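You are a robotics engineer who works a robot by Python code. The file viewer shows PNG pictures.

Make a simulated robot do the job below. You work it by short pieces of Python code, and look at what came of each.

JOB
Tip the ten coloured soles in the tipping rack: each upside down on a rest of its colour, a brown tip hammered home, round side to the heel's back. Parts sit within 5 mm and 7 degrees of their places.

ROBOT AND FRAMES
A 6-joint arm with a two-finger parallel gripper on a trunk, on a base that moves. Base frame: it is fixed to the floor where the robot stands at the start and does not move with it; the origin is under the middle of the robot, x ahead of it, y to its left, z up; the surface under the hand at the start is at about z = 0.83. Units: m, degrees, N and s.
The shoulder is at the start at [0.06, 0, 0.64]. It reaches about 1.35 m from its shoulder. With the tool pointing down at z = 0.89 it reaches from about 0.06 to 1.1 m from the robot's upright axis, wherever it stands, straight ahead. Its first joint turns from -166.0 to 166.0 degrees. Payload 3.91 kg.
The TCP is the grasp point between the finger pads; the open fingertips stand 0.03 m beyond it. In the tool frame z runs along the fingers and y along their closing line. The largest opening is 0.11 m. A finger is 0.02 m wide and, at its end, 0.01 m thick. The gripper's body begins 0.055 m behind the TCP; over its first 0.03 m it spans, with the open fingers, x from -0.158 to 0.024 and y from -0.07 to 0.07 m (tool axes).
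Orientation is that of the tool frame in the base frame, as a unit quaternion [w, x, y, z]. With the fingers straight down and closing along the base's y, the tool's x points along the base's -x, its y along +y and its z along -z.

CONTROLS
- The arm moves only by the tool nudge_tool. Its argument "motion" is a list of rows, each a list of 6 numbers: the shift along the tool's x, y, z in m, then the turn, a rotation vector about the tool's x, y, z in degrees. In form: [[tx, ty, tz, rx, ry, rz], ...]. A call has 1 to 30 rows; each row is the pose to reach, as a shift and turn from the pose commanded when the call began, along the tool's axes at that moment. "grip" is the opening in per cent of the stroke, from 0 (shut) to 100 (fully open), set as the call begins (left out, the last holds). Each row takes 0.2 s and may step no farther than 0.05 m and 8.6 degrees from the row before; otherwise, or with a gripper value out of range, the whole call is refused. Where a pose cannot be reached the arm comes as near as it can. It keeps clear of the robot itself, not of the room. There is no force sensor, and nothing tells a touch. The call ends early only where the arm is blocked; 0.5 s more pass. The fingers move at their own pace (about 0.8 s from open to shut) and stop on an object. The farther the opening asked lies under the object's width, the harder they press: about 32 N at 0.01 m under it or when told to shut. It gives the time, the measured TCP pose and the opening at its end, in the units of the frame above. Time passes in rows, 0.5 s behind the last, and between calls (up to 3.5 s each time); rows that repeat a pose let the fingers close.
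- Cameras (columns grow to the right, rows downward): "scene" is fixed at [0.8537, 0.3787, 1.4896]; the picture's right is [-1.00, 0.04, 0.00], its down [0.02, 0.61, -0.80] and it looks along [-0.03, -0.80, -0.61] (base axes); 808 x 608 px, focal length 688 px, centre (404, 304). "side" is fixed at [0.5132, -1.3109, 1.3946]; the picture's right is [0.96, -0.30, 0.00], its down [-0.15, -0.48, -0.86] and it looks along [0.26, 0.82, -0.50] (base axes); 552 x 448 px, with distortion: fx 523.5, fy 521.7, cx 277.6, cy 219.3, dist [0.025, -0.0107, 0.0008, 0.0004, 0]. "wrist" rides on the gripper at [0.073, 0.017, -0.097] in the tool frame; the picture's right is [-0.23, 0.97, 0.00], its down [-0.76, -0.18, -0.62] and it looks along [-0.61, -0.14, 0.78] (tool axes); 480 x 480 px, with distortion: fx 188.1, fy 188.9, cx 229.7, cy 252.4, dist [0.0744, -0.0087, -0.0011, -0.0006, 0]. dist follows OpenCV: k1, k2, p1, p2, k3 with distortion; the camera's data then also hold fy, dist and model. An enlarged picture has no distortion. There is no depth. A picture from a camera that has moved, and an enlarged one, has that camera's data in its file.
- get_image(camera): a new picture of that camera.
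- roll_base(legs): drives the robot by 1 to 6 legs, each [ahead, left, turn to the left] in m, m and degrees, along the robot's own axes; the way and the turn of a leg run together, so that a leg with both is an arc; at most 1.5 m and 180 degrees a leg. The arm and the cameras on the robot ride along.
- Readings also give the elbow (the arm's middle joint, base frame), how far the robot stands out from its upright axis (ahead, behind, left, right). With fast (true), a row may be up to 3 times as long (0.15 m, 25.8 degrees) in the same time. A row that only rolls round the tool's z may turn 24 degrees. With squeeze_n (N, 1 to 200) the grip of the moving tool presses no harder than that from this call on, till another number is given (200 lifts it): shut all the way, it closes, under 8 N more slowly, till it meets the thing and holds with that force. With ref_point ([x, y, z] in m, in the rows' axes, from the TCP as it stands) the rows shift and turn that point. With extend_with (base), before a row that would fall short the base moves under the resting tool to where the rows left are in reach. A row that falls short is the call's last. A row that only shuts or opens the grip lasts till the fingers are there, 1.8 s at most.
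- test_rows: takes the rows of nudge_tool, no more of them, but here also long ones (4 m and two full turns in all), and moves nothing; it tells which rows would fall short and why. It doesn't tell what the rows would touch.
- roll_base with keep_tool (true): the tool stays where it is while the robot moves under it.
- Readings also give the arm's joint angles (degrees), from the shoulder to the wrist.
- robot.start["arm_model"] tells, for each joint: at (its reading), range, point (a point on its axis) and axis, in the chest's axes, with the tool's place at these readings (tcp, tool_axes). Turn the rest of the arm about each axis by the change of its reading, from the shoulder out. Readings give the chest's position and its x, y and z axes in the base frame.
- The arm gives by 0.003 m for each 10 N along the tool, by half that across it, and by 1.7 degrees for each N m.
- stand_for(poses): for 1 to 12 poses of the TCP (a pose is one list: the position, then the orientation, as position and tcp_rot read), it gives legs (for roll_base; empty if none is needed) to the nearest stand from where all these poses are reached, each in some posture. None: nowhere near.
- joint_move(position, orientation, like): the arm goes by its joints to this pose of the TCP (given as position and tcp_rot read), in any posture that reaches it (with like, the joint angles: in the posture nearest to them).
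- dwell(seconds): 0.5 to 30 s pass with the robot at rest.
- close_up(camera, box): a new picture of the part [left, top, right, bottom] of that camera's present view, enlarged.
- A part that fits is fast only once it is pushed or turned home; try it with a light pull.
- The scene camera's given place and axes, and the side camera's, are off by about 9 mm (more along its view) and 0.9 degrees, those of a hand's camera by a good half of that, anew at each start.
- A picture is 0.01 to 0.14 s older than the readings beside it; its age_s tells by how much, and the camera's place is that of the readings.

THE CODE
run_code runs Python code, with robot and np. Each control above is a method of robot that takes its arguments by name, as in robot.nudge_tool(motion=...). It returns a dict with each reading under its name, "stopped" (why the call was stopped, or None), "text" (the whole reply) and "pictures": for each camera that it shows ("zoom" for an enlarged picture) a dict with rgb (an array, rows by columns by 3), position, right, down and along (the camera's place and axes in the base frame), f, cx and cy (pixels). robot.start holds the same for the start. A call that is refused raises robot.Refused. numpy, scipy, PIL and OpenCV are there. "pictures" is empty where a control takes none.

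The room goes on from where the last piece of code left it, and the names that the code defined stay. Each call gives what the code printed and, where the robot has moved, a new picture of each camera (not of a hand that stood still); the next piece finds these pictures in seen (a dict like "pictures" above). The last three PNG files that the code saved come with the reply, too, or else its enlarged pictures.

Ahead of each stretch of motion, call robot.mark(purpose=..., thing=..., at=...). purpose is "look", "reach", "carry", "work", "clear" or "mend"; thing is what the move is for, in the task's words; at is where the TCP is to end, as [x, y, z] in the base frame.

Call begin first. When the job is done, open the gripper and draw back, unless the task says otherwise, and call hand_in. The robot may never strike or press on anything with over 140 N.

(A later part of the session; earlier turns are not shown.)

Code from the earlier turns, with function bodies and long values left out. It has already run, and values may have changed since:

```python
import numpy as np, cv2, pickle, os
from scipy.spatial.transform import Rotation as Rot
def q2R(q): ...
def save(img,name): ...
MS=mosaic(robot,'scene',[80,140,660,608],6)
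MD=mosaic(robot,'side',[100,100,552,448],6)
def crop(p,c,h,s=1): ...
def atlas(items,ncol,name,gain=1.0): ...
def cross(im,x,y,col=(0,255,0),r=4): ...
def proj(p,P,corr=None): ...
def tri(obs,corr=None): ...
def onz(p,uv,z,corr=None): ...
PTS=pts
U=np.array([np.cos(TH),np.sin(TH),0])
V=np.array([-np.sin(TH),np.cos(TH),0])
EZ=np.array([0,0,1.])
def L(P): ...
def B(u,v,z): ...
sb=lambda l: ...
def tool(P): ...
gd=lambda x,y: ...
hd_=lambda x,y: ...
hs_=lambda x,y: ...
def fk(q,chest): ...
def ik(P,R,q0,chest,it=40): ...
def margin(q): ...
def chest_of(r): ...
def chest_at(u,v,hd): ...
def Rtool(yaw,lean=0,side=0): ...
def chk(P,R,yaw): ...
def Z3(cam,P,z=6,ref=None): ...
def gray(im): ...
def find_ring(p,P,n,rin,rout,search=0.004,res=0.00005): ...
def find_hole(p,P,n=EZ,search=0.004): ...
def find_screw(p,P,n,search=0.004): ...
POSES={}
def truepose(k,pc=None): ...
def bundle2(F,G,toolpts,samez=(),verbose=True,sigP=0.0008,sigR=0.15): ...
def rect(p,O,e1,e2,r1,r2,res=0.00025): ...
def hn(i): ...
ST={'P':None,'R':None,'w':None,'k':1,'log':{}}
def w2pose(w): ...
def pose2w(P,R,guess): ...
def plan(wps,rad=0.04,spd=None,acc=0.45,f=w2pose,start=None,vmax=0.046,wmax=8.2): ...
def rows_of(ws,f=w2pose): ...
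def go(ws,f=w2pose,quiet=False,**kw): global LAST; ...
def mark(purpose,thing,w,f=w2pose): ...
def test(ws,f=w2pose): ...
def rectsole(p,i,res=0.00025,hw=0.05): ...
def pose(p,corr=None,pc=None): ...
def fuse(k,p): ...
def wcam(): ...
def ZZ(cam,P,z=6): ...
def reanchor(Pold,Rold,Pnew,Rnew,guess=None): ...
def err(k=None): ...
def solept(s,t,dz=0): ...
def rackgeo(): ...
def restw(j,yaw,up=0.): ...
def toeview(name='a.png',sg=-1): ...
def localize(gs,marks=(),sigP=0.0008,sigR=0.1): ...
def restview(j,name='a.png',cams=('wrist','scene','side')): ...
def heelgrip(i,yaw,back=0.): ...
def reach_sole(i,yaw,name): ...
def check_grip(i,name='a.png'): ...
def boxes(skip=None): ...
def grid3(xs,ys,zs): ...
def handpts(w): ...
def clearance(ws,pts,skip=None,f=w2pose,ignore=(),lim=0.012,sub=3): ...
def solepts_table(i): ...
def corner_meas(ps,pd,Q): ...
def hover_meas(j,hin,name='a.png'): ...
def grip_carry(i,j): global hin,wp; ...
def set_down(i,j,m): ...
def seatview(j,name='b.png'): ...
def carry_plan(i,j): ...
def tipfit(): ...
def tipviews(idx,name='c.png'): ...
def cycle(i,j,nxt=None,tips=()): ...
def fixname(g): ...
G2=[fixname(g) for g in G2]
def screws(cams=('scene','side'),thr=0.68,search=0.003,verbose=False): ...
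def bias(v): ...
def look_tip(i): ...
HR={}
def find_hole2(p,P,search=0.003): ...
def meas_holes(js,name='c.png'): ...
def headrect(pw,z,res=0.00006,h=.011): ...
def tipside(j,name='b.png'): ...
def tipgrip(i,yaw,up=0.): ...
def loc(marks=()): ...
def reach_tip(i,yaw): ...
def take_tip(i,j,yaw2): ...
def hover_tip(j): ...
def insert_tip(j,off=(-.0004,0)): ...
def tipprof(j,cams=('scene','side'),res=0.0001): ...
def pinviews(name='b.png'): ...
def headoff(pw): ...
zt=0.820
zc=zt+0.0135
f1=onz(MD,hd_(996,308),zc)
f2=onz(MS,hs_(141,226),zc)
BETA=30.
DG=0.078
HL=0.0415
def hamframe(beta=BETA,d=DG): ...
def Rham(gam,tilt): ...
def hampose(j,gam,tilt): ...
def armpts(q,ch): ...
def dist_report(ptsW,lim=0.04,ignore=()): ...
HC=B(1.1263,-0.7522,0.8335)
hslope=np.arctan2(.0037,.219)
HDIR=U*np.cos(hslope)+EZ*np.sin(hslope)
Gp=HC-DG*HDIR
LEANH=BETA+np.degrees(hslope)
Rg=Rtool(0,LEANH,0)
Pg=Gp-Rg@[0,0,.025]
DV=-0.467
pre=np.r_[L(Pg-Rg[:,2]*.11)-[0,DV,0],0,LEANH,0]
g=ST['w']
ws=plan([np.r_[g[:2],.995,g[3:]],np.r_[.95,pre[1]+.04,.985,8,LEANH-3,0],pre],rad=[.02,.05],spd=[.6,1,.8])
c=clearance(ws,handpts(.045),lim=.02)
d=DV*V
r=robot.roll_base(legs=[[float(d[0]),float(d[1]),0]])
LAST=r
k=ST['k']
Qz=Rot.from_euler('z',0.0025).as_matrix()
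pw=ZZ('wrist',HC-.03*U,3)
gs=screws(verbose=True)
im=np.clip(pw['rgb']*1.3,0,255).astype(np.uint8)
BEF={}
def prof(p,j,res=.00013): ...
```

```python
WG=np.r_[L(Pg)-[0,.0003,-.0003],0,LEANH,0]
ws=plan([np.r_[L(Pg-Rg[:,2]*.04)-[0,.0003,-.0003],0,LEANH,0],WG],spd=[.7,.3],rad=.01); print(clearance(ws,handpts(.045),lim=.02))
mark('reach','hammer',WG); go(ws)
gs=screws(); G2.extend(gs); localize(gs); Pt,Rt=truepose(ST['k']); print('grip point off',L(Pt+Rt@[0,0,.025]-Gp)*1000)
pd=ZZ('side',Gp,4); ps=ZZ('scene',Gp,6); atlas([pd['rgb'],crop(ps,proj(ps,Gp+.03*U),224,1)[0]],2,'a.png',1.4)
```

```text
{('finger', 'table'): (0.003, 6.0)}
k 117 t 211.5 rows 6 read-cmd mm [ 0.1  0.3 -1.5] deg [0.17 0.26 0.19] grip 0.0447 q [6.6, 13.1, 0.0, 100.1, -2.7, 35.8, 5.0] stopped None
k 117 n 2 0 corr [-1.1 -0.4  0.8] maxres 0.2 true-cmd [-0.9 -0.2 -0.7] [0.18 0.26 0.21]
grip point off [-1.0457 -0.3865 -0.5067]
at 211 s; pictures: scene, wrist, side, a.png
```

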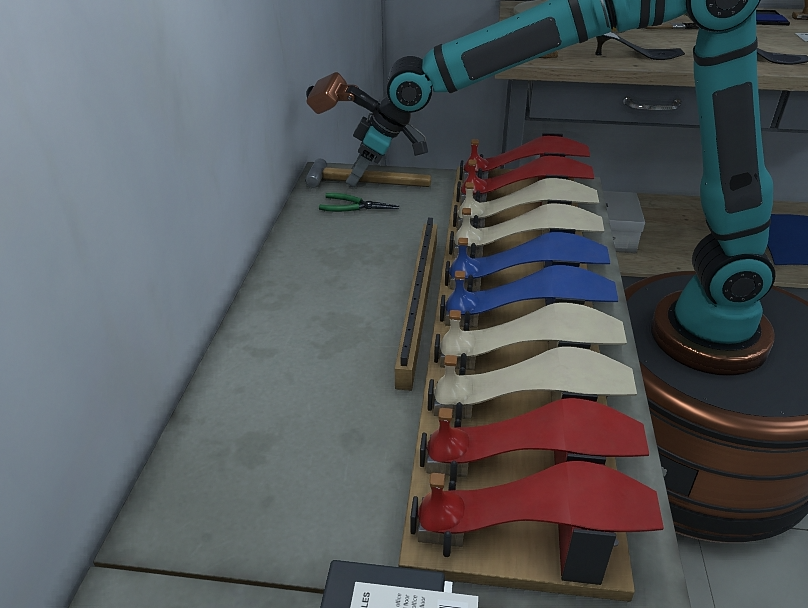

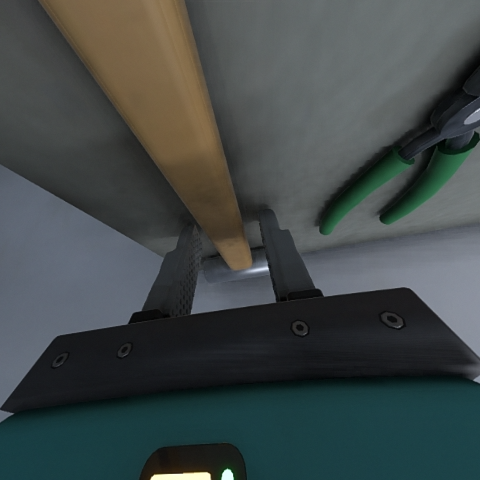

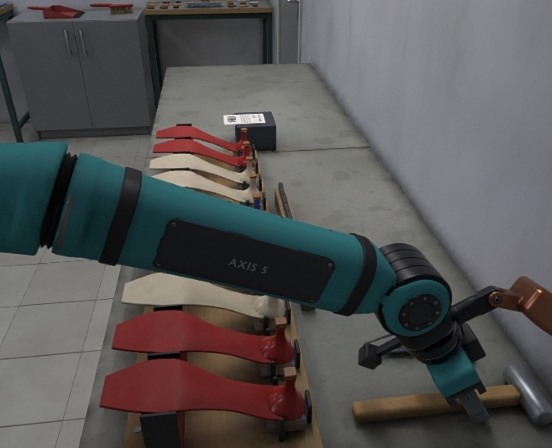

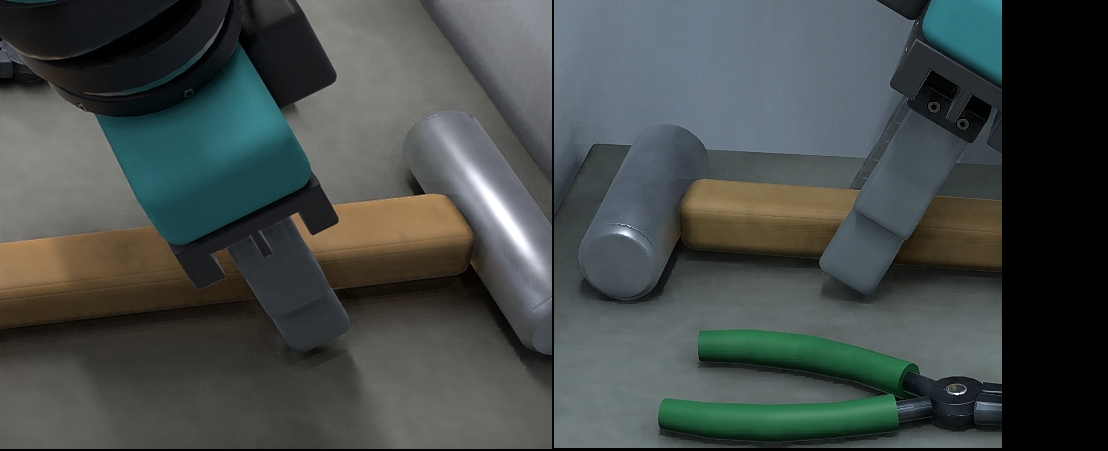

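```python
lib12=r'''
def f7(w):
    q=np.array(w[3:7]); return np.array(w[:3]),Rot.from_quat(q/np.linalg.norm(q)).as_matrix()
def to7(ps):
    out=[]
    for P,R in ps:
        q=Rot.from_matrix(R).as_quat()
        if out and q@out[-1][3:]<0: q=-q
        out.append(np.r_[P,q])
    return np.array(out)
def resample(ps,sp=None,acc=0.4,vmax=0.046,wmax=8.2):
    W=to7(ps); ds=np.array([max(np.linalg.norm(ps[i+1][0]-ps[i][0])/vmax,np.degrees(Rot.from_matrix(ps[i+1][1]@ps[i][1].T).magnitude())/wmax,1e-9) for i in range(len(ps)-1)])
    v=np.ones(len(ps)) if sp is None else np.array(sp,float)*np.ones(len(ps)); v[0]=min(v[0],.1); v[-1]=min(v[-1],.05)
    for i in range(len(ds)): v[i+1]=min(v[i+1],np.sqrt(v[i]**2+2*acc*ds[i]))
    for i in range(len(ds))[::-1]: v[i]=min(v[i],np.sqrt(v[i+1]**2+2*acc*ds[i]))
    T=np.r_[0,np.cumsum(ds/(0.5*(v[1:]+v[:-1])))]; N=max(1,int(np.ceil(T[-1]-1e-6)))
    return np.array([[np.interp(t,T,W[:,j]) for j in range(7)] for t in np.linspace(0,T[-1],N+1)[1:]])
def hampts(C,h):
    y=np.array([0,1.,0]); n=np.cross(h,y); o=[]
    for s in np.linspace(-HL,HL,5):
        for a in np.linspace(0,2*np.pi,12,endpoint=False): o.append(C+y*s+.0135*(h*np.cos(a)+n*np.sin(a)))
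    o2=[C-h*s+y*a+n*b for s in np.linspace(.015,.24,12) for a in(-.011,.011) for b in(-.01,.01)]
    return {'head':np.array(o),'handle':np.array(o2)}
def check7(ws,q0,ch,held=True,ignore=(),lim=.03,show=False):
    q=np.array(q0,float); worst={}; mm=999; seq=np.vstack([to7([(ST['P'],ST['R'])]),ws])
    if seq[0,3:]@seq[1,3:]<0: seq[0,3:]*=-1
    for n in range(1,len(seq)):
        for t in(.5,1):
            P,R=f7(seq[n-1]+t*(seq[n]-seq[n-1])); q,e=ik(P,R,q,ch); mm=min(mm,margin(q)); assert e<1e-3
            loc_=dict(handpts(.022)); 
            if held: loc_.update(hampts(HC_T,HH_T))
            pts={k:P+x@R.T for k,x in loc_.items()}; pts.update(armpts(q,ch))
            for k,v in dist_report(pts,lim,ignore).items():
                if v[0]<worst.get(k,(999,))[0]: worst[k]=v+(n,)
        if show: print(n,L(P).round(3),q.round(0))
    print('rows',len(ws),'joint margin',round(mm),worst); return q
def smooth(t): t=np.clip(t,0,1); return t*t*(3-2*t)
'''
open('lib12.py','w').write(lib12); exec(lib12)
CH=chest_of(LAST); HC_T=(HC-Pt)@Rt; HC_T[1]=0; HH_T=HDIR@Rt; print(HC_T,HH_T,hamframe())
GAM=np.linspace(95,92,10)
def raised(P,R,j,th):
    """swing the hammer up by th degrees about a level axis through the wrist, at the tip's height"""
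    Wc=P+R@[0,0,-.205]; Wc[2]=HR[j][2]+.0055; lever=P+R@HC_T-Wc; a=np.cross(lever,EZ); a/=np.linalg.norm(a)
    Q=Rot.from_rotvec(a*np.radians(th)).as_matrix(); return Wc+Q@(P-Wc),Q@R
Pe,Re=hampose(9,GAM[9],0); Pe,Re=raised(Pe,Re,9,5.); Pe=Pe+[0,0,.002]
qs=np.array(LAST['joint angles']); Pl=ST['P']+B(-.02,0,.075); Rl=ST['R']
qa,_=ik(Pl,Rl,qs,CH); qe,_=ik(Pe,Re,[28,14,0,106,78,106,148],CH); print(qa,qe,L(Pe))
def transfer(Pl,Rl,qa,Pe,Re,qe,bump=.085,n=200):
    ps=[]
    for t in np.linspace(0,1,n):
        q=qa+(qe-qa)*t; s2=smooth((t-.1)/.9)*0.6+0.4*t; q[4]=qa[4]+(qe[4]-qa[4])*s2
        p,R,_,_=fk(q,CH); ps.append((p+EZ*bump*np.sin(np.pi*t)**.8,R))
    return ps
ps_=transfer(Pl,Rl,qa,Pe,Re,qe)
sv=(ST['P'],ST['R']); ST['P'],ST['R']=Pl,Rl
wt=resample(ps_); check7(wt,qa,CH,show=True); ST['P'],ST['R']=sv
```

```text
[-0.0689  0.      0.0638] [-0.8683 -0.0035  0.4961] (array([-0.0675,  0.    ,  0.064 ]), array([-0.866,  0.   ,  0.5  ]))
[ 6.5679  9.6356  0.     96.8301 -2.6491 42.551   4.9524] [ 29.7355  14.7443   0.     105.51    83.1117 111.091  150.5367] [ 0.8726 -0.8228  0.9818]
1 [ 1.013 -0.755  0.931] [ 7. 10.  0. 96. -2. 44.  7.]
2 [ 1.007 -0.762  0.933] [ 7. 10.  0. 96. -1. 47. 10.]
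3 [ 0.998 -0.771  0.934] [ 8. 10.  0. 95. -0. 51. 16.]
4 [ 0.989 -0.779  0.935] [ 9. 10.  0. 95.  1. 54. 22.]
5 [ 0.979 -0.786  0.934] [10. 10.  0. 94.  3. 58. 27.]
6 [ 0.97  -0.79   0.934] [11. 10.  0. 94.  5. 61. 33.]
7 [ 0.961 -0.793  0.934] [12. 10.  0. 94.  7. 64. 38.]
8 [ 0.953 -0.793  0.934] [13. 10.  0. 94. 10. 67. 44.]
9 [ 0.944 -0.793  0.935] [13. 10.  0. 94. 13. 70. 49.]
10 [ 0.937 -0.791  0.936] [14. 10.  0. 94. 16. 72. 55.]
11 [ 0.93  -0.789  0.938] [15. 10.  0. 94. 19. 75. 60.]
12 [ 0.924 -0.785  0.94 ] [16. 10.  0. 94. 23. 77. 65.]
13 [ 0.918 -0.782  0.943] [16. 10.  0. 94. 26. 79. 71.]
14 [ 0.913 -0.778  0.947] [17. 10.  0. 94. 30. 81. 76.]
15 [ 0.909 -0.774  0.951] [18. 10.  0. 95. 34. 83. 81.]
16 [ 0.906 -0.77   0.956] [19. 10.  0. 95. 38. 85. 87.]
17 [ 0.903 -0.767  0.961] [19. 10.  0. 95. 42. 87. 92.]
18 [ 0.9   -0.764  0.967] [20. 11.  0. 96. 47. 89. 97.]
19 [ 0.899 -0.763  0.973] [ 21.  11.   0.  96.  51.  91. 102.]
20 [ 0.897 -0.763  0.979] [ 22.  11.   0.  97.  55.  92. 108.]
21 [ 0.896 -0.764  0.985] [ 23.  11.   0.  98.  60.  94. 113.]
22 [ 0.895 -0.767  0.991] [ 24.  11.   0.  99.  64.  96. 118.]
23 [ 0.893 -0.772  0.995] [ 25.  12.   0. 100.  68.  98. 124.]
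24 [ 0.891 -0.779  0.999] [ 26.  12.   0. 101.  72. 100. 129.]
25 [ 0.889 -0.787  1.   ] [ 27.  13.   0. 102.  76. 103. 135.]
26 [ 0.885 -0.798  0.999] [ 28.  13.   0. 103.  79. 105. 140.]
27 [ 0.879 -0.811  0.994] [ 29.  14.   0. 104.  82. 108. 146.]
28 [ 0.875 -0.819  0.987] [ 29.  14.   0. 105.  83. 110. 149.]
29 [ 0.873 -0.823  0.982] [ 30.  15.   0. 106.  83. 111. 151.]
rows 29 joint margin 4 {'head': (-2, 'rbell9', 19)}
at 211 s; pictures: none, as the robot has not moved
```

```python
def transfer(Pl,Rl,qa,Pe,Re,qe,bump=.075,n=200):
    ps=[]; R0_=fk(qa,CH)[1]; R1_=fk(qe,CH)[1]
    for t in np.linspace(0,1,n):
        q=qa+(qe-qa)*t; R=fk(q,CH)[1]
        ps.append((Pl+(Pe-Pl)*t+EZ*bump*np.sin(np.pi*t),R))
    return ps
Pl=ST['P']+B(-.015,0,.08); qa,_=ik(Pl,Rl,qs,CH)
ps_=transfer(Pl,Rl,qa,Pe,Re,qe)
ST['P'],ST['R']=Pl,Rl
wt=resample(ps_); check7(wt,qa,CH,lim=.05); print(robot.test_rows(motion=[[0,0,0,0,0,0]])['text'])
print([ (L(f7(w)[0]+f7(w)[1]@HC_T)).round(3).tolist() for w in wt[::3]])
ST['P'],ST['R']=sv
lift=resample([(ST['P']+(Pl-ST['P'])*np.array([t*t,t*t,t]),Rl) for t in np.linspace(0,1,50)],sp=.55,acc=.25); print(len(lift))
print(robot.test_rows(motion=rows_of(np.vstack([lift[-1:],wt]),f7))['text'])
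```

```text
rows 29 joint margin 4 {'copper': (34, 'wall', 3), 'head': (20, 'rheel9', 27), 'handle': (49, 'rbell9', 1)}
every row is in reach
[[1.111, -0.755, 0.916], [1.091, -0.779, 0.926], [1.06, -0.799, 0.931], [1.021, -0.809, 0.934], [0.977, -0.809, 0.937], [0.932, -0.798, 0.941], [0.889, -0.782, 0.949], [0.852, -0.766, 0.961], [0.823, -0.757, 0.976], [0.803, -0.761, 0.988]]
5
would fall short: row 29, 30 (row 29: the arm would meet the robot's body; short by 0.005 m and 4.0 degrees; no clear posture reaches the last pose from here; it does with the base -0.071 m ahead and -0.071 to the left; it does with the tool turned by [10.0, 0.0, -11.0] degrees about the base axes; with extend_with the robot looks for a place from which the rows are in reach)
at 211 s; pictures: scene, wrist, side
```

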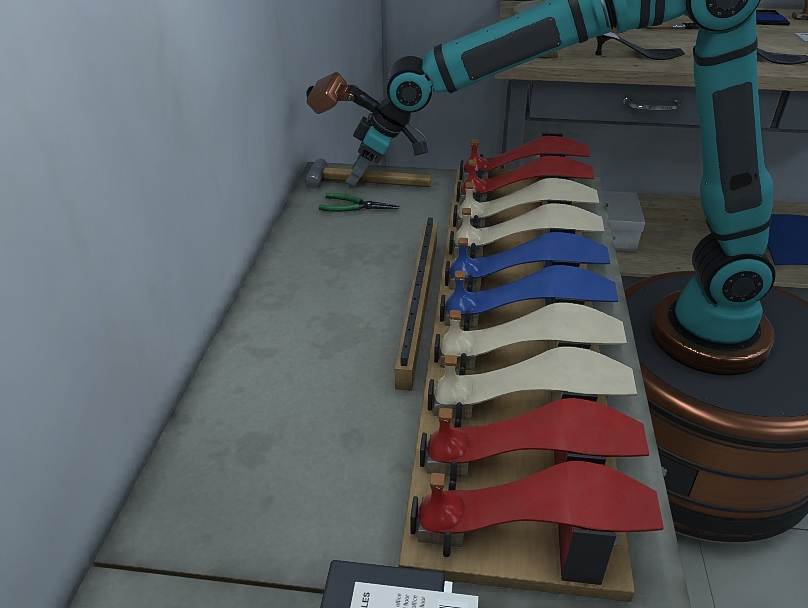

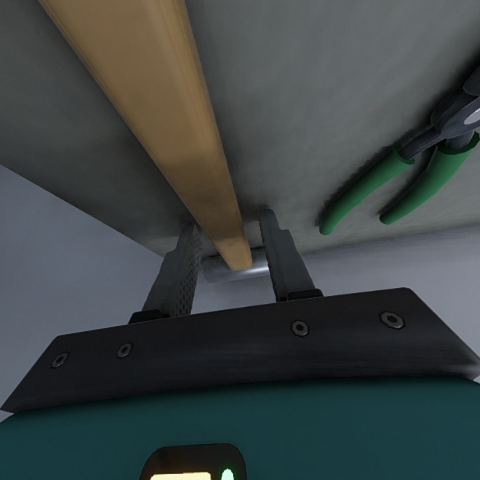

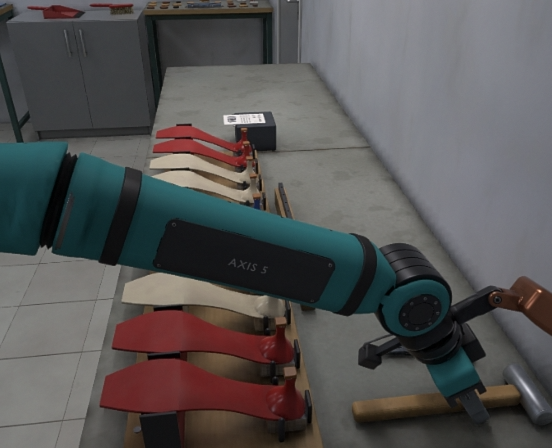

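```python
GAM=np.array([95,95,95,95,95,95,94,92,87,80.])
def strike(j,th=0.,dz=0.):
    R,a=Rham(GAM[j],0); P=HR[j]+[0,0,.0055+dz]-R@(HC_T+[0,HL,0]); return raised(P,R,j,th)
q=qe.copy()
for j in range(9,-1,-1):
    s=''
    for th in(18,-2):
        P,R=strike(j,th); q,e=ik(P,R,q,CH); pts={n:P+x@R.T for n,x in handpts(.022).items()}; pts.update(armpts(q,CH)); s+=str(q.round(0)[[4,5,6]])
    print(j,s,dist_report(pts,.03))
Pe,Re=strike(9,5.); qe,_=ik(Pe,Re,qe,CH)
ps_=transfer(Pl,Rl,qa,Pe,Re,qe,bump=.10)
ST['P'],ST['R']=Pl,Rl; wt=resample(ps_); check7(wt,qa,CH,lim=.05); ST['P'],ST['R']=sv
seq=[f7(w) for w in np.vstack([lift[-1:],wt[3::4],wt[-1:]])]+[strike(j,th) for j in range(9,-1,-1) for th in((20,-2) if j%2 else(-2,20))]
print(len(seq),robot.test_rows(motion=rows_of(to7(seq),f7))['text'])
save(np.zeros((8,8,3)),'a.png')
```

```text
9 [ 99. 109. 156.][ 82.  99. 147.] {}
8 [100. 108. 156.][ 83.  97. 147.] {'rail': (21, 'rbell9'), 'block': (26, 'rheel9'), 'copper': (27, 'rsoleB9')}
7 [102. 104. 155.][ 85.  94. 147.] {'rail': (30, 'rbell8'), 'block': (30, 'rheel9'), 'copper': (25, 'rsoleB9'), 'wrist': (28, 'rheel9')}
6 [105.  99. 154.][ 89.  89. 148.] {'copper': (25, 'rsoleB8'), 'forearm': (28, 'rheel9'), 'j6': (28, 'rheel9')}
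5 [108.  93. 153.][ 92.  83. 149.] {'rail': (20, 'strip'), 'copper': (25, 'rsoleB7'), 'j6': (30, 'rheel8')}
4 [112.  87. 152.][ 96.  76. 149.] {'rail': (20, 'strip'), 'copper': (25, 'rsoleB6'), 'j6': (29, 'rheel7')}
3 [116.  81. 151.][ 99.  70. 150.] {'rail': (20, 'strip'), 'copper': (24, 'rsoleB5'), 'j6': (29, 'rheel6')}
2 [119.  75. 150.][101.  65. 151.] {'rail': (20, 'strip'), 'copper': (25, 'rsoleB4'), 'forearm': (30, 'rheel5'), 'j6': (28, 'rheel5')}
1 [121.  70. 150.][102.  60. 153.] {'rail': (21, 'strip'), 'copper': (25, 'rsoleB3'), 'forearm': (28, 'rheel4'), 'j6': (27, 'rheel4')}
0 [122.  64. 151.][102.  55. 156.] {'copper': (25, 'rsoleB2'), 'forearm': (27, 'rheel3'), 'j6': (26, 'rheel3')}
rows 30 joint margin 12 {'copper': (36, 'wall', 3), 'head': (20, 'rheel9', 28), 'handle': (49, 'rbell9', 1)}
29 would fall short: row 10, 11, 13, 14 (row 10: the arm would meet the robot's body; short by 0.028 m and 11.0 degrees; another posture of the arm reaches the last pose; with extend_with the robot looks for a place from which the rows are in reach)
at 211 s; pictures: scene, wrist, side, a.png
```

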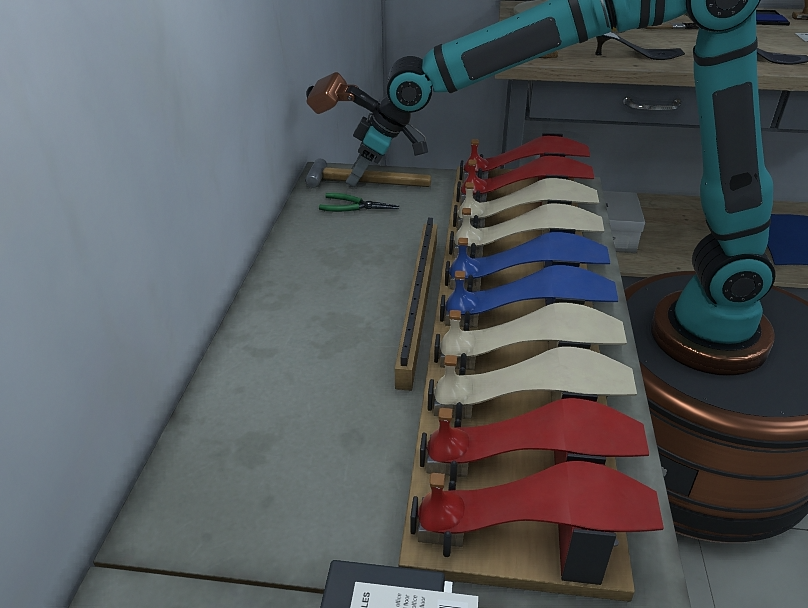

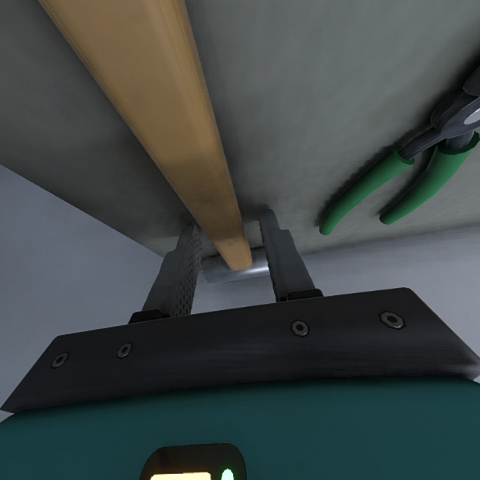

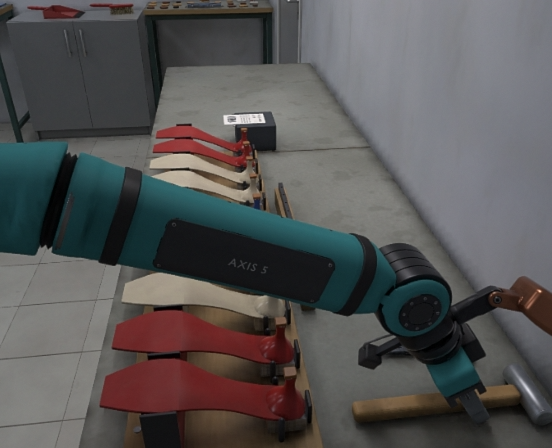

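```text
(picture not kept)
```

```python
GAM=np.array([95,95,95,95,94,94,93,91,85,75.])
def strike(j,h=0.,off=None):
    """pose with the hammer's face h above the top of tip j; half of h by a swing of the wrist, half by a lift"""
    R,a=Rham(GAM[j],0); R=R@RFIX; P=HR[j]+[0,0,.0055]-R@FACE-(EH[0] if off is None else off)
    P,R=raised(P,R,j,np.degrees(np.arcsin(.45*h/.277))); return P+EZ*.55*h,R
FACE=HC_T+[0,HL,0]; RFIX=np.eye(3); EH=[np.zeros(3)]
q=qe.copy()
for j in range(9,-1,-1):
    s=''
    for h in(.09,-.008):
        P,R=strike(j,h); q,e=ik(P,R,q,CH); pts={n:P+x@R.T for n,x in handpts(.022).items()}; pts.update(armpts(q,CH)); s+=str(q.round(0)[[4,5,6]])
    print(j,s,dist_report(pts,.03))
Pe,Re=strike(9,.02); qe,_=ik(Pe,Re,qe,CH)
ps_=transfer(Pl,Rl,qa,Pe,Re,qe,bump=.105)
ST['P'],ST['R']=Pl,Rl; wt=resample(ps_); check7(wt,qa,CH,lim=.05); ST['P'],ST['R']=sv
seq=[f7(w) for w in np.vstack([lift[-1:],wt[3::4],wt[-1:]])]+[strike(j,h) for j in range(9,-1,-1) for h in((.10,-.01) if j%2 else(-.01,.10))]
print(len(seq),robot.test_rows(motion=rows_of(to7(seq),f7))['text'])
```

```text
9 [ 94. 101. 156.][ 85.  96. 146.] {}
8 [ 93. 101. 156.][ 85.  96. 147.] {'rail': (17, 'rbell9'), 'block': (26, 'rheel9'), 'copper': (25, 'rsoleB9')}
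7 [ 95.  99. 156.][ 87.  94. 147.] {'rail': (28, 'rbell9'), 'block': (27, 'rheel9'), 'copper': (23, 'rsoleB9'), 'wrist': (24, 'rheel9')}
6 [ 98.  93. 156.][ 90.  89. 148.] {'copper': (23, 'rsoleB8'), 'forearm': (22, 'rheel9'), 'j6': (22, 'rheel9')}
5 [101.  87. 155.][ 94.  83. 148.] {'rail': (19, 'strip'), 'copper': (23, 'rsoleB7'), 'forearm': (25, 'rheel8'), 'j6': (24, 'rheel8')}
4 [104.  80. 154.][ 97.  76. 148.] {'rail': (19, 'strip'), 'copper': (23, 'rsoleB6'), 'wrist': (29, 'strip'), 'forearm': (25, 'rheel7'), 'j6': (24, 'rheel7')}
3 [106.  75. 154.][100.  71. 149.] {'rail': (19, 'strip'), 'copper': (23, 'rsoleB5'), 'wrist': (30, 'strip'), 'forearm': (27, 'rheel6'), 'j6': (27, 'rheel6')}
2 [109.  69. 155.][102.  66. 150.] {'rail': (19, 'strip'), 'copper': (23, 'rsoleB4'), 'wrist': (30, 'strip'), 'forearm': (26, 'rheel5'), 'j6': (26, 'rheel5')}
1 [110.  63. 156.][104.  60. 152.] {'rail': (20, 'strip'), 'copper': (23, 'rsoleB3'), 'wrist': (30, 'strip'), 'forearm': (25, 'rheel4'), 'j6': (25, 'rheel4')}
0 [111.  58. 158.][104.  55. 155.] {'copper': (24, 'rsoleB2'), 'forearm': (25, 'rheel3'), 'j6': (24, 'rheel3')}
rows 30 joint margin 17 {'copper': (37, 'wall', 3), 'head': (40, 'wall', 1), 'handle': (49, 'rbell9', 1)}
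29 every row is in reach
at 211 s; pictures: scene, wrist, side
```

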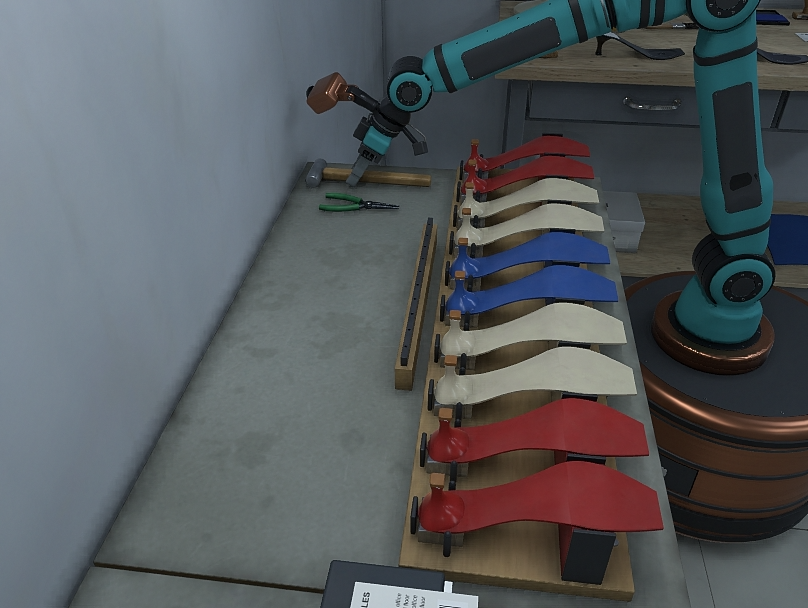

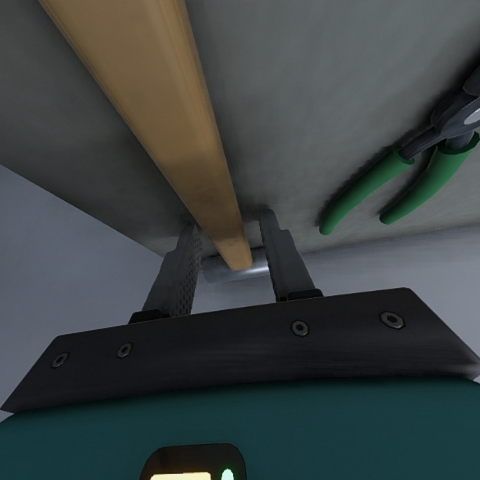

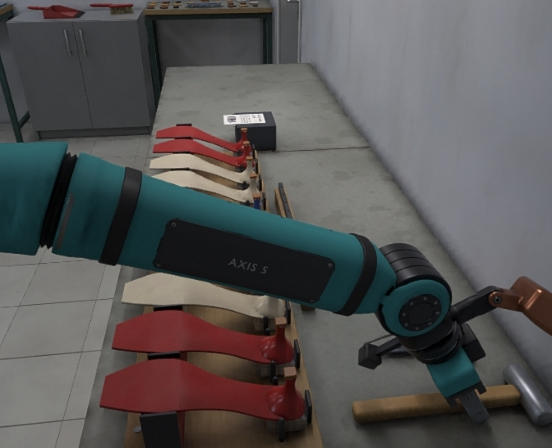

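```python
def dist_report(ptsW,lim=0.04,ignore=()):
    bx=boxes(); out={}
    for pn,Xw in ptsW.items():
        X=L(Xw)
        for bn,b in bx.items():
            if (pn,bn) in ignore: continue
            lo=np.array(b[0::2]); hi=np.array(b[1::2]); dd=np.maximum(lo-X,X-hi)
            d=np.where((dd<0).all(1),dd.max(1),np.linalg.norm(np.maximum(dd,0),axis=1)).min()
            if d<lim and d*1000<out.get(pn,(9999,))[0]: out[pn]=(round(float(d)*1000),bn)
    return out
def dense_hand():
    d=handpts(.022)
    d['rail']=grid3(np.linspace(-.024,.024,5),[-.055,0,.055],np.linspace(-.054,-.095,6))
    d['copper']=np.vstack([d['copper'],grid3(np.linspace(-.10,-.168,8),[.026],np.linspace(-.055,-.135,9))])
    d['bracket']=grid3(np.linspace(-.04,-.11,10),[-.025,.014],[-.11,-.125,-.14])
    d['block']=grid3(np.linspace(-.024,-.046,4),[-.022,.022],np.linspace(-.058,-.095,5))
    d['wrist']=np.array([[.045*np.cos(a),.045*np.sin(a),z] for a in np.linspace(0,2*np.pi,25) for z in np.linspace(-.10,-.25,16)])
    return d
q=qe.copy()
for j in range(9,-1,-1):
    P,R=strike(j,-.008); q,e=ik(P,R,q,CH); pts={n:P+x@R.T for n,x in dense_hand().items()}; pts.update(armpts(q,CH))
    print(j,dist_report(pts,.025))
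ST['P'],ST['R']=Pl,Rl; check7(wt,qa,CH,lim=.05); ST['P'],ST['R']=sv
```

```text
9 {}
8 {'rail': (17, 'rbell9'), 'block': (25, 'rheel9'), 'copper': (9, 'rsoleA9')}
7 {'block': (25, 'rheel9'), 'copper': (10, 'rsoleA8'), 'bracket': (21, 'rheel9')}
6 {'copper': (13, 'rsoleA7'), 'bracket': (21, 'rheel8'), 'forearm': (22, 'rheel9'), 'j6': (22, 'rheel9')}
5 {'rail': (19, 'strip'), 'copper': (12, 'rheel7'), 'bracket': (21, 'rheel7'), 'forearm': (25, 'rheel8'), 'j6': (24, 'rheel8')}
4 {'rail': (19, 'strip'), 'copper': (12, 'rheel6'), 'bracket': (21, 'rheel6'), 'j6': (22, 'strip')}
3 {'rail': (19, 'strip'), 'copper': (10, 'rheel5'), 'bracket': (21, 'rheel5'), 'j6': (24, 'strip')}
2 {'rail': (19, 'strip'), 'copper': (10, 'rheel4'), 'bracket': (21, 'rheel4'), 'j6': (25, 'strip')}
1 {'rail': (20, 'strip'), 'copper': (10, 'rheel3'), 'bracket': (21, 'rheel3')}
0 {'copper': (11, 'rheel2'), 'bracket': (21, 'rheel2'), 'forearm': (25, 'rheel3'), 'j6': (24, 'rheel3')}
rows 30 joint margin 17 {'copper': (37, 'wall', 3), 'head': (15, 'rheel9', 27), 'handle': (47, 'anvils', 1)}
at 211 s; pictures: none, as the robot has not moved
```

```python
pw0=ZZ('wrist',HC,4)
r=go([ST['w']],grip=0); print(r['grip_width']); assert .017<r['grip_width']<.028
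GRASP=(ST['P'].copy(),ST['R'].copy())
robot.mark(purpose='carry',thing='hammer',at=[round(float(x),4) for x in strike(9,.03)[0]])
go(lift,f=f7)
gs=screws(); localize(gs); Pt,Rt=truepose(ST['k'])
def hamdraw(p,C=None,h=None):
    Pt,Rt=truepose(ST['k']); C=HC_T if C is None else C; h=HH_T if h is None else h
    im=np.clip(p['rgb']*1.4,0,255).astype(np.uint8); y=np.array([0,1.,0]) if 'HY_T' not in globals() else HY_T; n=np.cross(h,y)
    for s in(-HL,HL):
        for a in np.linspace(0,2*np.pi,12,endpoint=False): cross(im,*proj(p,Pt+Rt@(C+y*s+.0135*(h*np.cos(a)+n*np.sin(a)))),r=2)
    for a in(-.011,.011):
        for b in(-.01,.01): cross(im,*proj(p,Pt+Rt@(C-h*.24+y*a+n*b)),col=(255,255,0),r=2)
    return im
save(hamdraw(ZZ('scene',Pt+Rt@(HC_T-HH_T*.11),4.5)),'a.png')
```

```text
k 118 t 212.0 rows 1 read-cmd mm [ 0.1  0.1 -1.7] deg [0.16 0.37 0.19] grip 0.024 q [6.7, 13.1, 0.0, 100.1, -2.7, 35.9, 5.0] stopped None
0.024
k 119 t 213.5 rows 5 read-cmd mm [ 0.6  0.1 -1.6] deg [0.24 0.74 0.22] grip 0.024 q [6.6, 9.9, 0.0, 95.6, -2.1, 44.0, 4.5] stopped None
k 119 n 2 0 corr [-1.2 -0.3  1. ] maxres 0.3 true-cmd [-0.5 -0.4 -0.6] [0.25 0.73 0.23]
at 214 s; pictures: scene, wrist, side, a.png
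```

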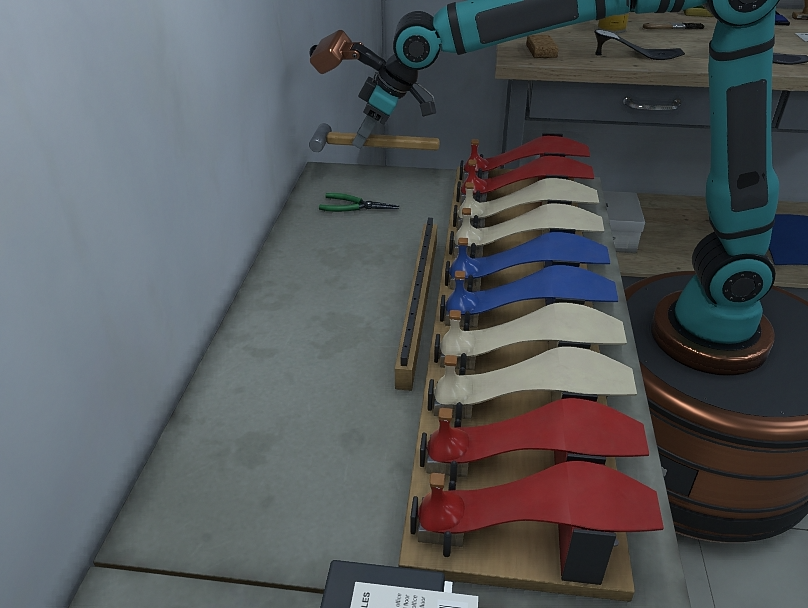

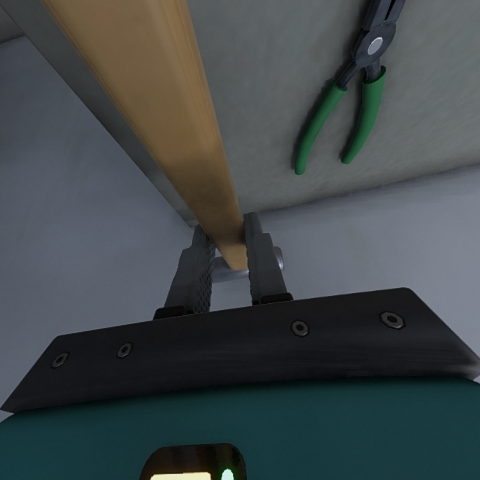

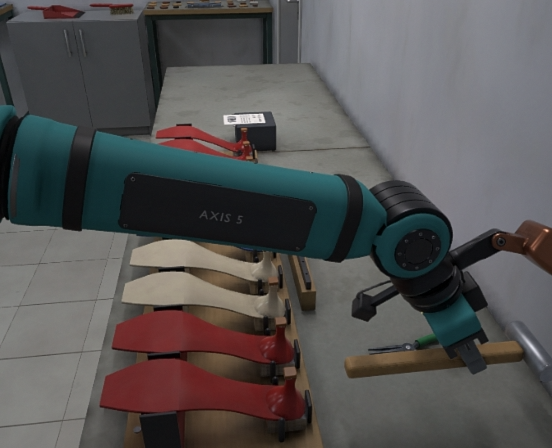

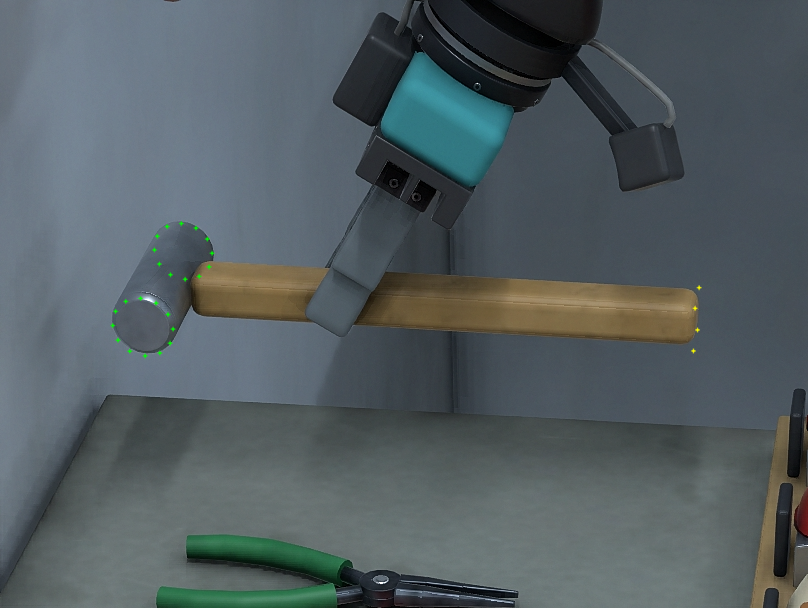

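```python
Pe,Re=strike(9,.03); qe,_=ik(Pe,Re,qe,CH)
ps_=transfer(ST['P'],ST['R'],qa,Pe,Re,qe,bump=.10)
wt=resample(ps_,acc=.45,wmax=8.35); check7(wt,qa,CH,lim=.04); TRANSFER=ps_
go(wt,f=f7)
gs=screws(verbose=True); localize(gs); Pt,Rt=truepose(ST['k'])
Fc=Pt+Rt@FACE; print('face rel tip',L(Fc-HR[9]-[0,0,.0055])*1000)
ps=ZZ('scene',Fc+[0,0,.02],6); pd=ZZ('side',Fc+[0,0,.02],4); pw=ZZ('wrist',Fc,4)
save(hamdraw(ps),'a.png'); atlas([hamdraw(pd),hamdraw(pw)],2,'b.png')
```

```text
rows 29 joint margin 17 {'copper': (37, 'wall', 3), 'head': (23, 'rheel9', 25)}
k 120 t 219.8 rows 29 read-cmd mm [ 1.  -1.1  0.9] deg [-0.28 -0.01  0.47] grip 0.024 q [33.1, 7.6, 0.0, 112.9, 87.8, 98.5, 149.9] stopped None
side scr -1 [-9.1 -5.8] 0.28 | side scr 1 [-21.8 -12.1] 0.42 | 
k 120 n 0 0 corr [0. 0. 0.] maxres None true-cmd [ 1.  -1.1  0.9] [-0.28 -0.01  0.47]
face rel tip [ 0.2953 -1.9968 30.5076]
at 220 s; pictures: scene, wrist, side, a.png, b.png
```

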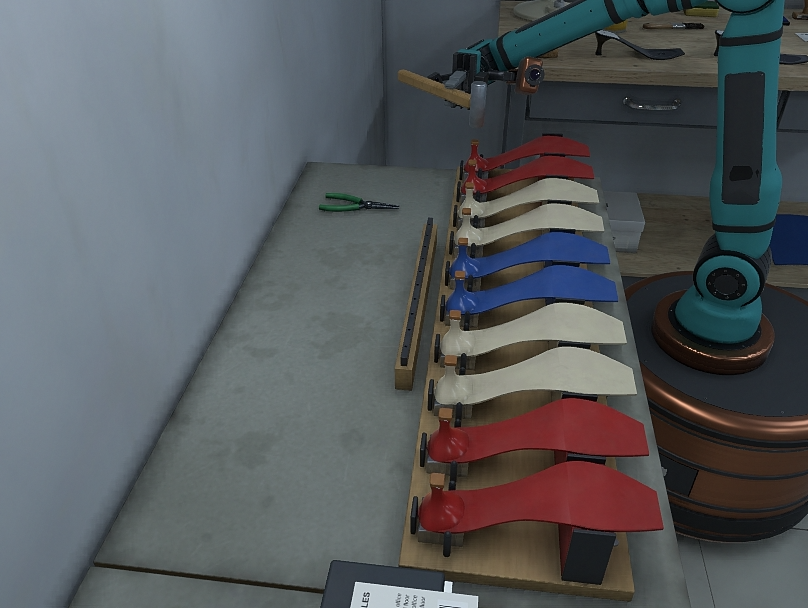

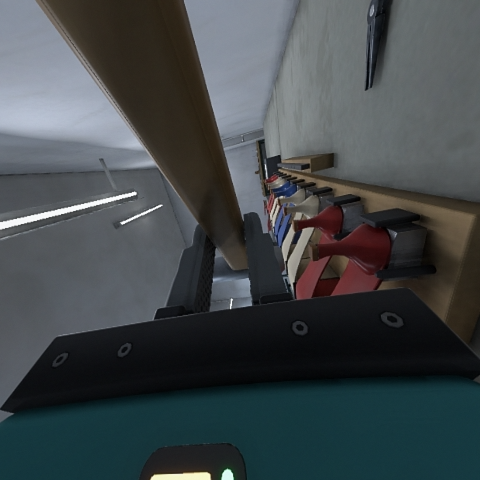

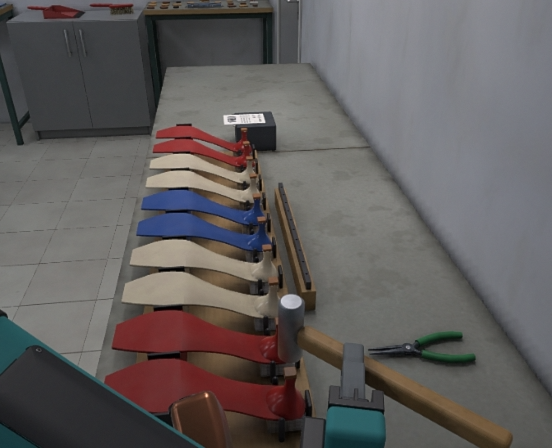

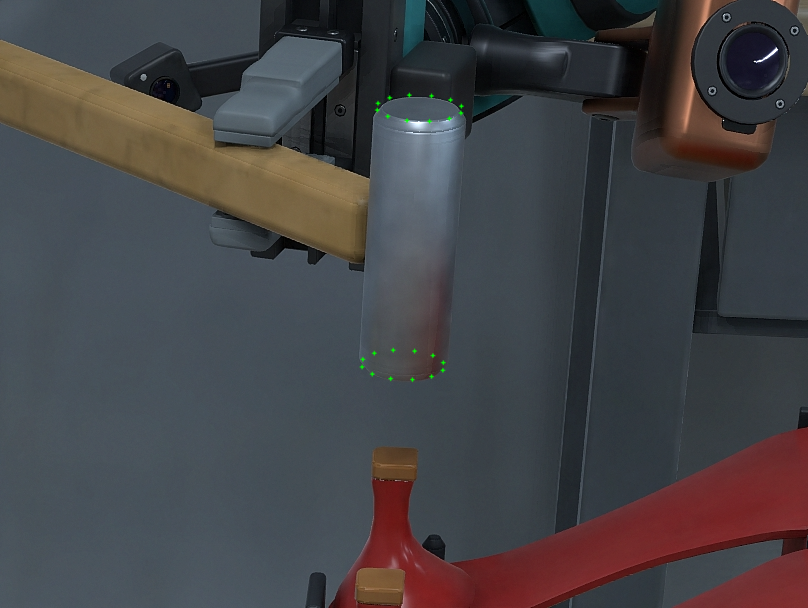

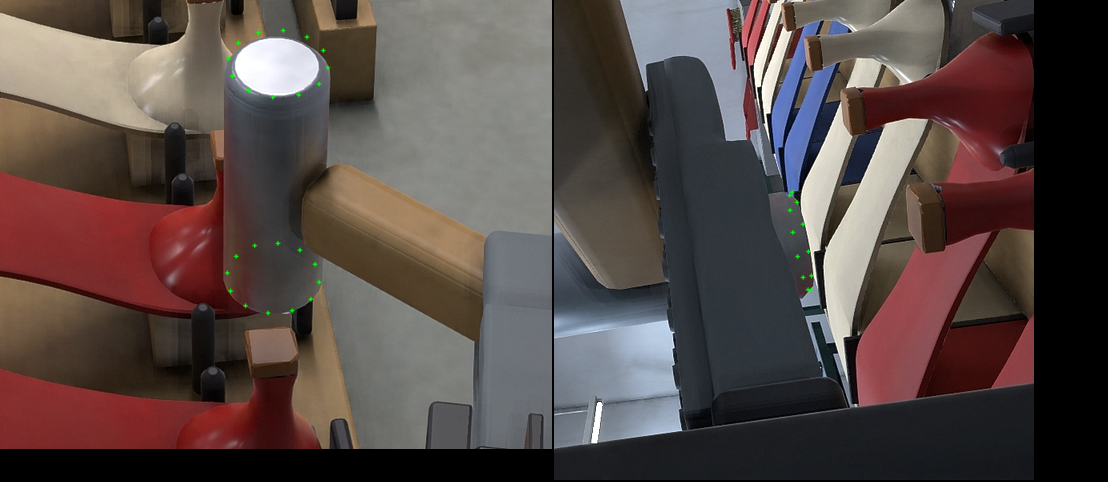

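```python
Ptop,e=tri([(ps,(419,109)),(pd,(277,67))]); print('top seen - model',L(Ptop-(Pt+Rt@(HC_T-[0,HL,0])))*1000,e)
Fm=Ptop+Rt@[0,2*HL,0]; Fcmd=ST['P']+ST['R']@FACE; EH[0]=Fm-Fcmd; print('face true - commanded',L(EH[0])*1000)
W9b=ZZ('wrist',HR[9]+[0,0,.002],6); S9b=ZZ('scene',HR[9],6); D9b=ZZ('side',HR[9],6)
def blows(j,hs,**kw):
    ws=to7([strike(j,h) for h in hs]); return go(ws,f=f7,fast=True,**kw)
robot.mark(purpose='work',thing='brown tip',at=[round(float(x),4) for x in strike(9,0)[0]])
r=blows(9,[.075,.075,-.006,-.006,.03])
W9=ZZ('wrist',HR[9]+[0,0,.002],6); S9=ZZ('scene',HR[9],6); D9=ZZ('side',HR[9],6)
def wprof(p,j): return np.clip(crop(p,proj(p,HR[j]+[0,0,.002]),75,1.74)[0]*1.9,0,255).astype(np.uint8)
atlas([prof(S9b,9,.0001),prof(D9b,9,.0001),wprof(W9b,9),prof(S9,9,.0001),prof(D9,9,.0001),wprof(W9,9)],3,'a.png')
Pt,Rt=truepose(ST['k']); Fc=Pt+Rt@FACE; pd=ZZ('side',Fc+[0,0,.02],4); save(hamdraw(pd),'b.png')
```

```text
top seen - model [-1.3726 -0.882  -0.8628] [np.float64(0.0001312796242268494), np.float64(0.00013127962422685214)]
face true - commanded [-1.0737 -2.5491 -0.3788]
k 121 t 221.3 rows 5 read-cmd mm [ 1.2 -0.6  0.9] deg [-0.2  -0.09  0.05] grip 0.024 q [32.8, 7.5, 0.0, 113.0, 88.2, 98.0, 149.9] stopped None
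at 221 s; pictures: scene, wrist, side, a.png, b.png
```

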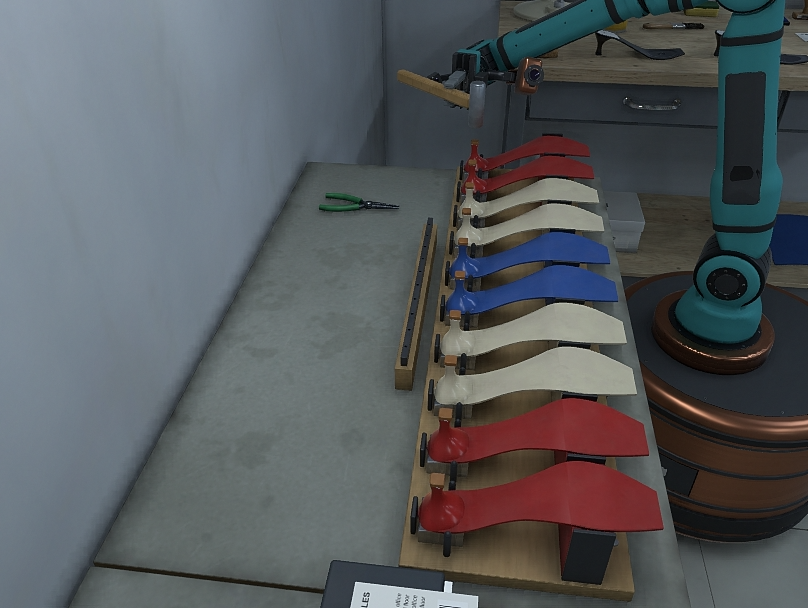

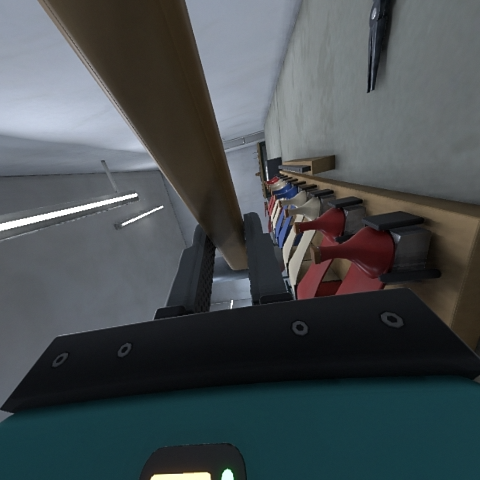

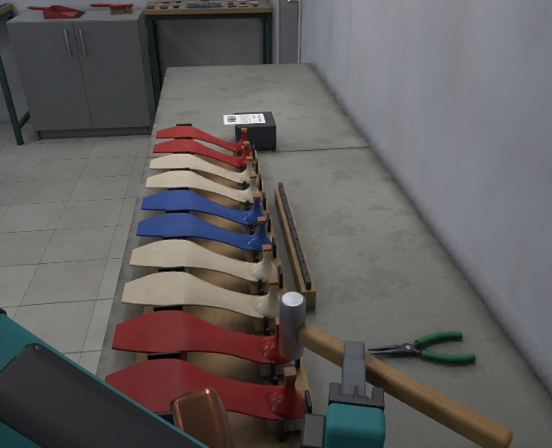

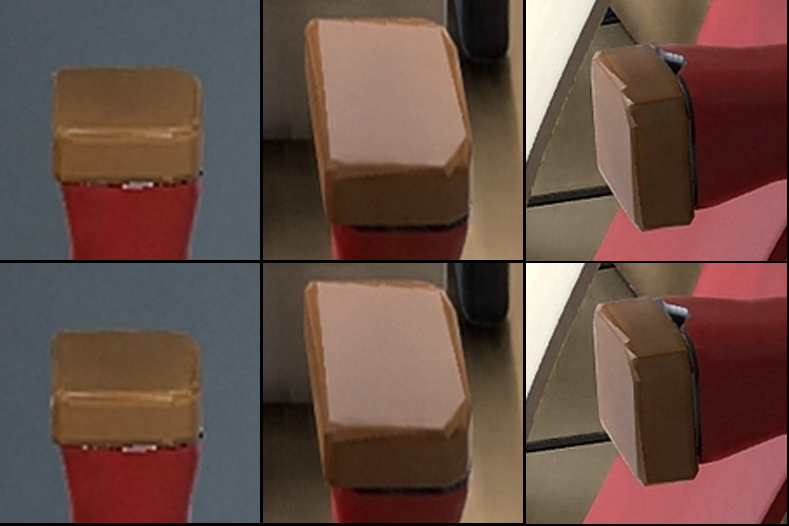

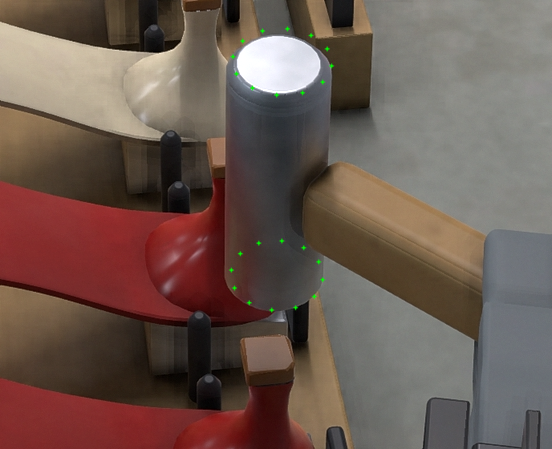

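```python
def patchshift(pa,pb,P,h=14):
    c=proj(pa,P); cb=proj(pb,P)
    def g(p,c):
        M=np.array([[2,0,-(c[0]-h)*2],[0,2,-(c[1]-h)*2]],float); im=cv2.warpAffine(p['rgb'].astype(np.float32),M,(4*h,4*h),flags=cv2.INTER_CUBIC)
        return cv2.GaussianBlur(im[...,0]*.5+im[...,1]*.5,(0,0),1.5)
    W=np.eye(2,3,dtype=np.float32)
    try: cc,W=cv2.findTransformECC(g(pa,c),g(pb,cb),W,cv2.MOTION_TRANSLATION,(3,80,1e-6),None,1)
    except Exception: return None
    z=np.linalg.norm(P-pose(pa)[1]); return (W[:,2]/2*z/pa['f']*1000).round(3),round(cc,3)
def compare(pa,pb,j,h=12):
    s=1 if pa['cam']=='side' else -1
    for n,d in[('far -u',(-.0068,.0068*s,.0055)),('far +u',(.006,.006*s,.0055)),('seam -u',(-.0068,-.007*s,0)),('seam +u',(.006,-.007*s,0)),('stem -u',(-.0075,0,-.021)),('heel back',(.016,-.012*s,-.052))]:
        print('  ',pa['cam'],n,patchshift(pa,pb,HR[j]+B(*d),h))
compare(D9b,D9,9); compare(S9b,S9,9)
def big(p,j): return np.clip(crop(p,proj(p,HR[j]),60,3)[0]*1.7,0,255)
A_,B_=big(D9b,9),big(D9,9); atlas([A_,B_,np.abs(A_-B_)*4],3,'a.png')
```

```text
side far -u (array([-0.086, -0.052]), 0.999)
   side far +u (array([-0.063, -0.006]), 0.997)
   side seam -u (array([-0.036, -0.035]), 0.961)
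   side seam +u (array([-0.009,  0.002]), 0.999)
   side stem -u (array([0.059, 0.04 ]), 0.978)
   side heel back (array([-0.002, -0.007]), 0.998)
   scene far -u None
   scene far +u (array([0.085, 0.168]), 0.931)
   scene seam -u (array([0.044, 0.018]), 0.947)
   scene seam +u (array([-0.038, -0.008]), 0.945)
   scene stem -u (array([0.   , 0.053]), 0.911)
   scene heel back (array([-0.01,  0.  ]), 0.999)
at 221 s; pictures: a.png
```

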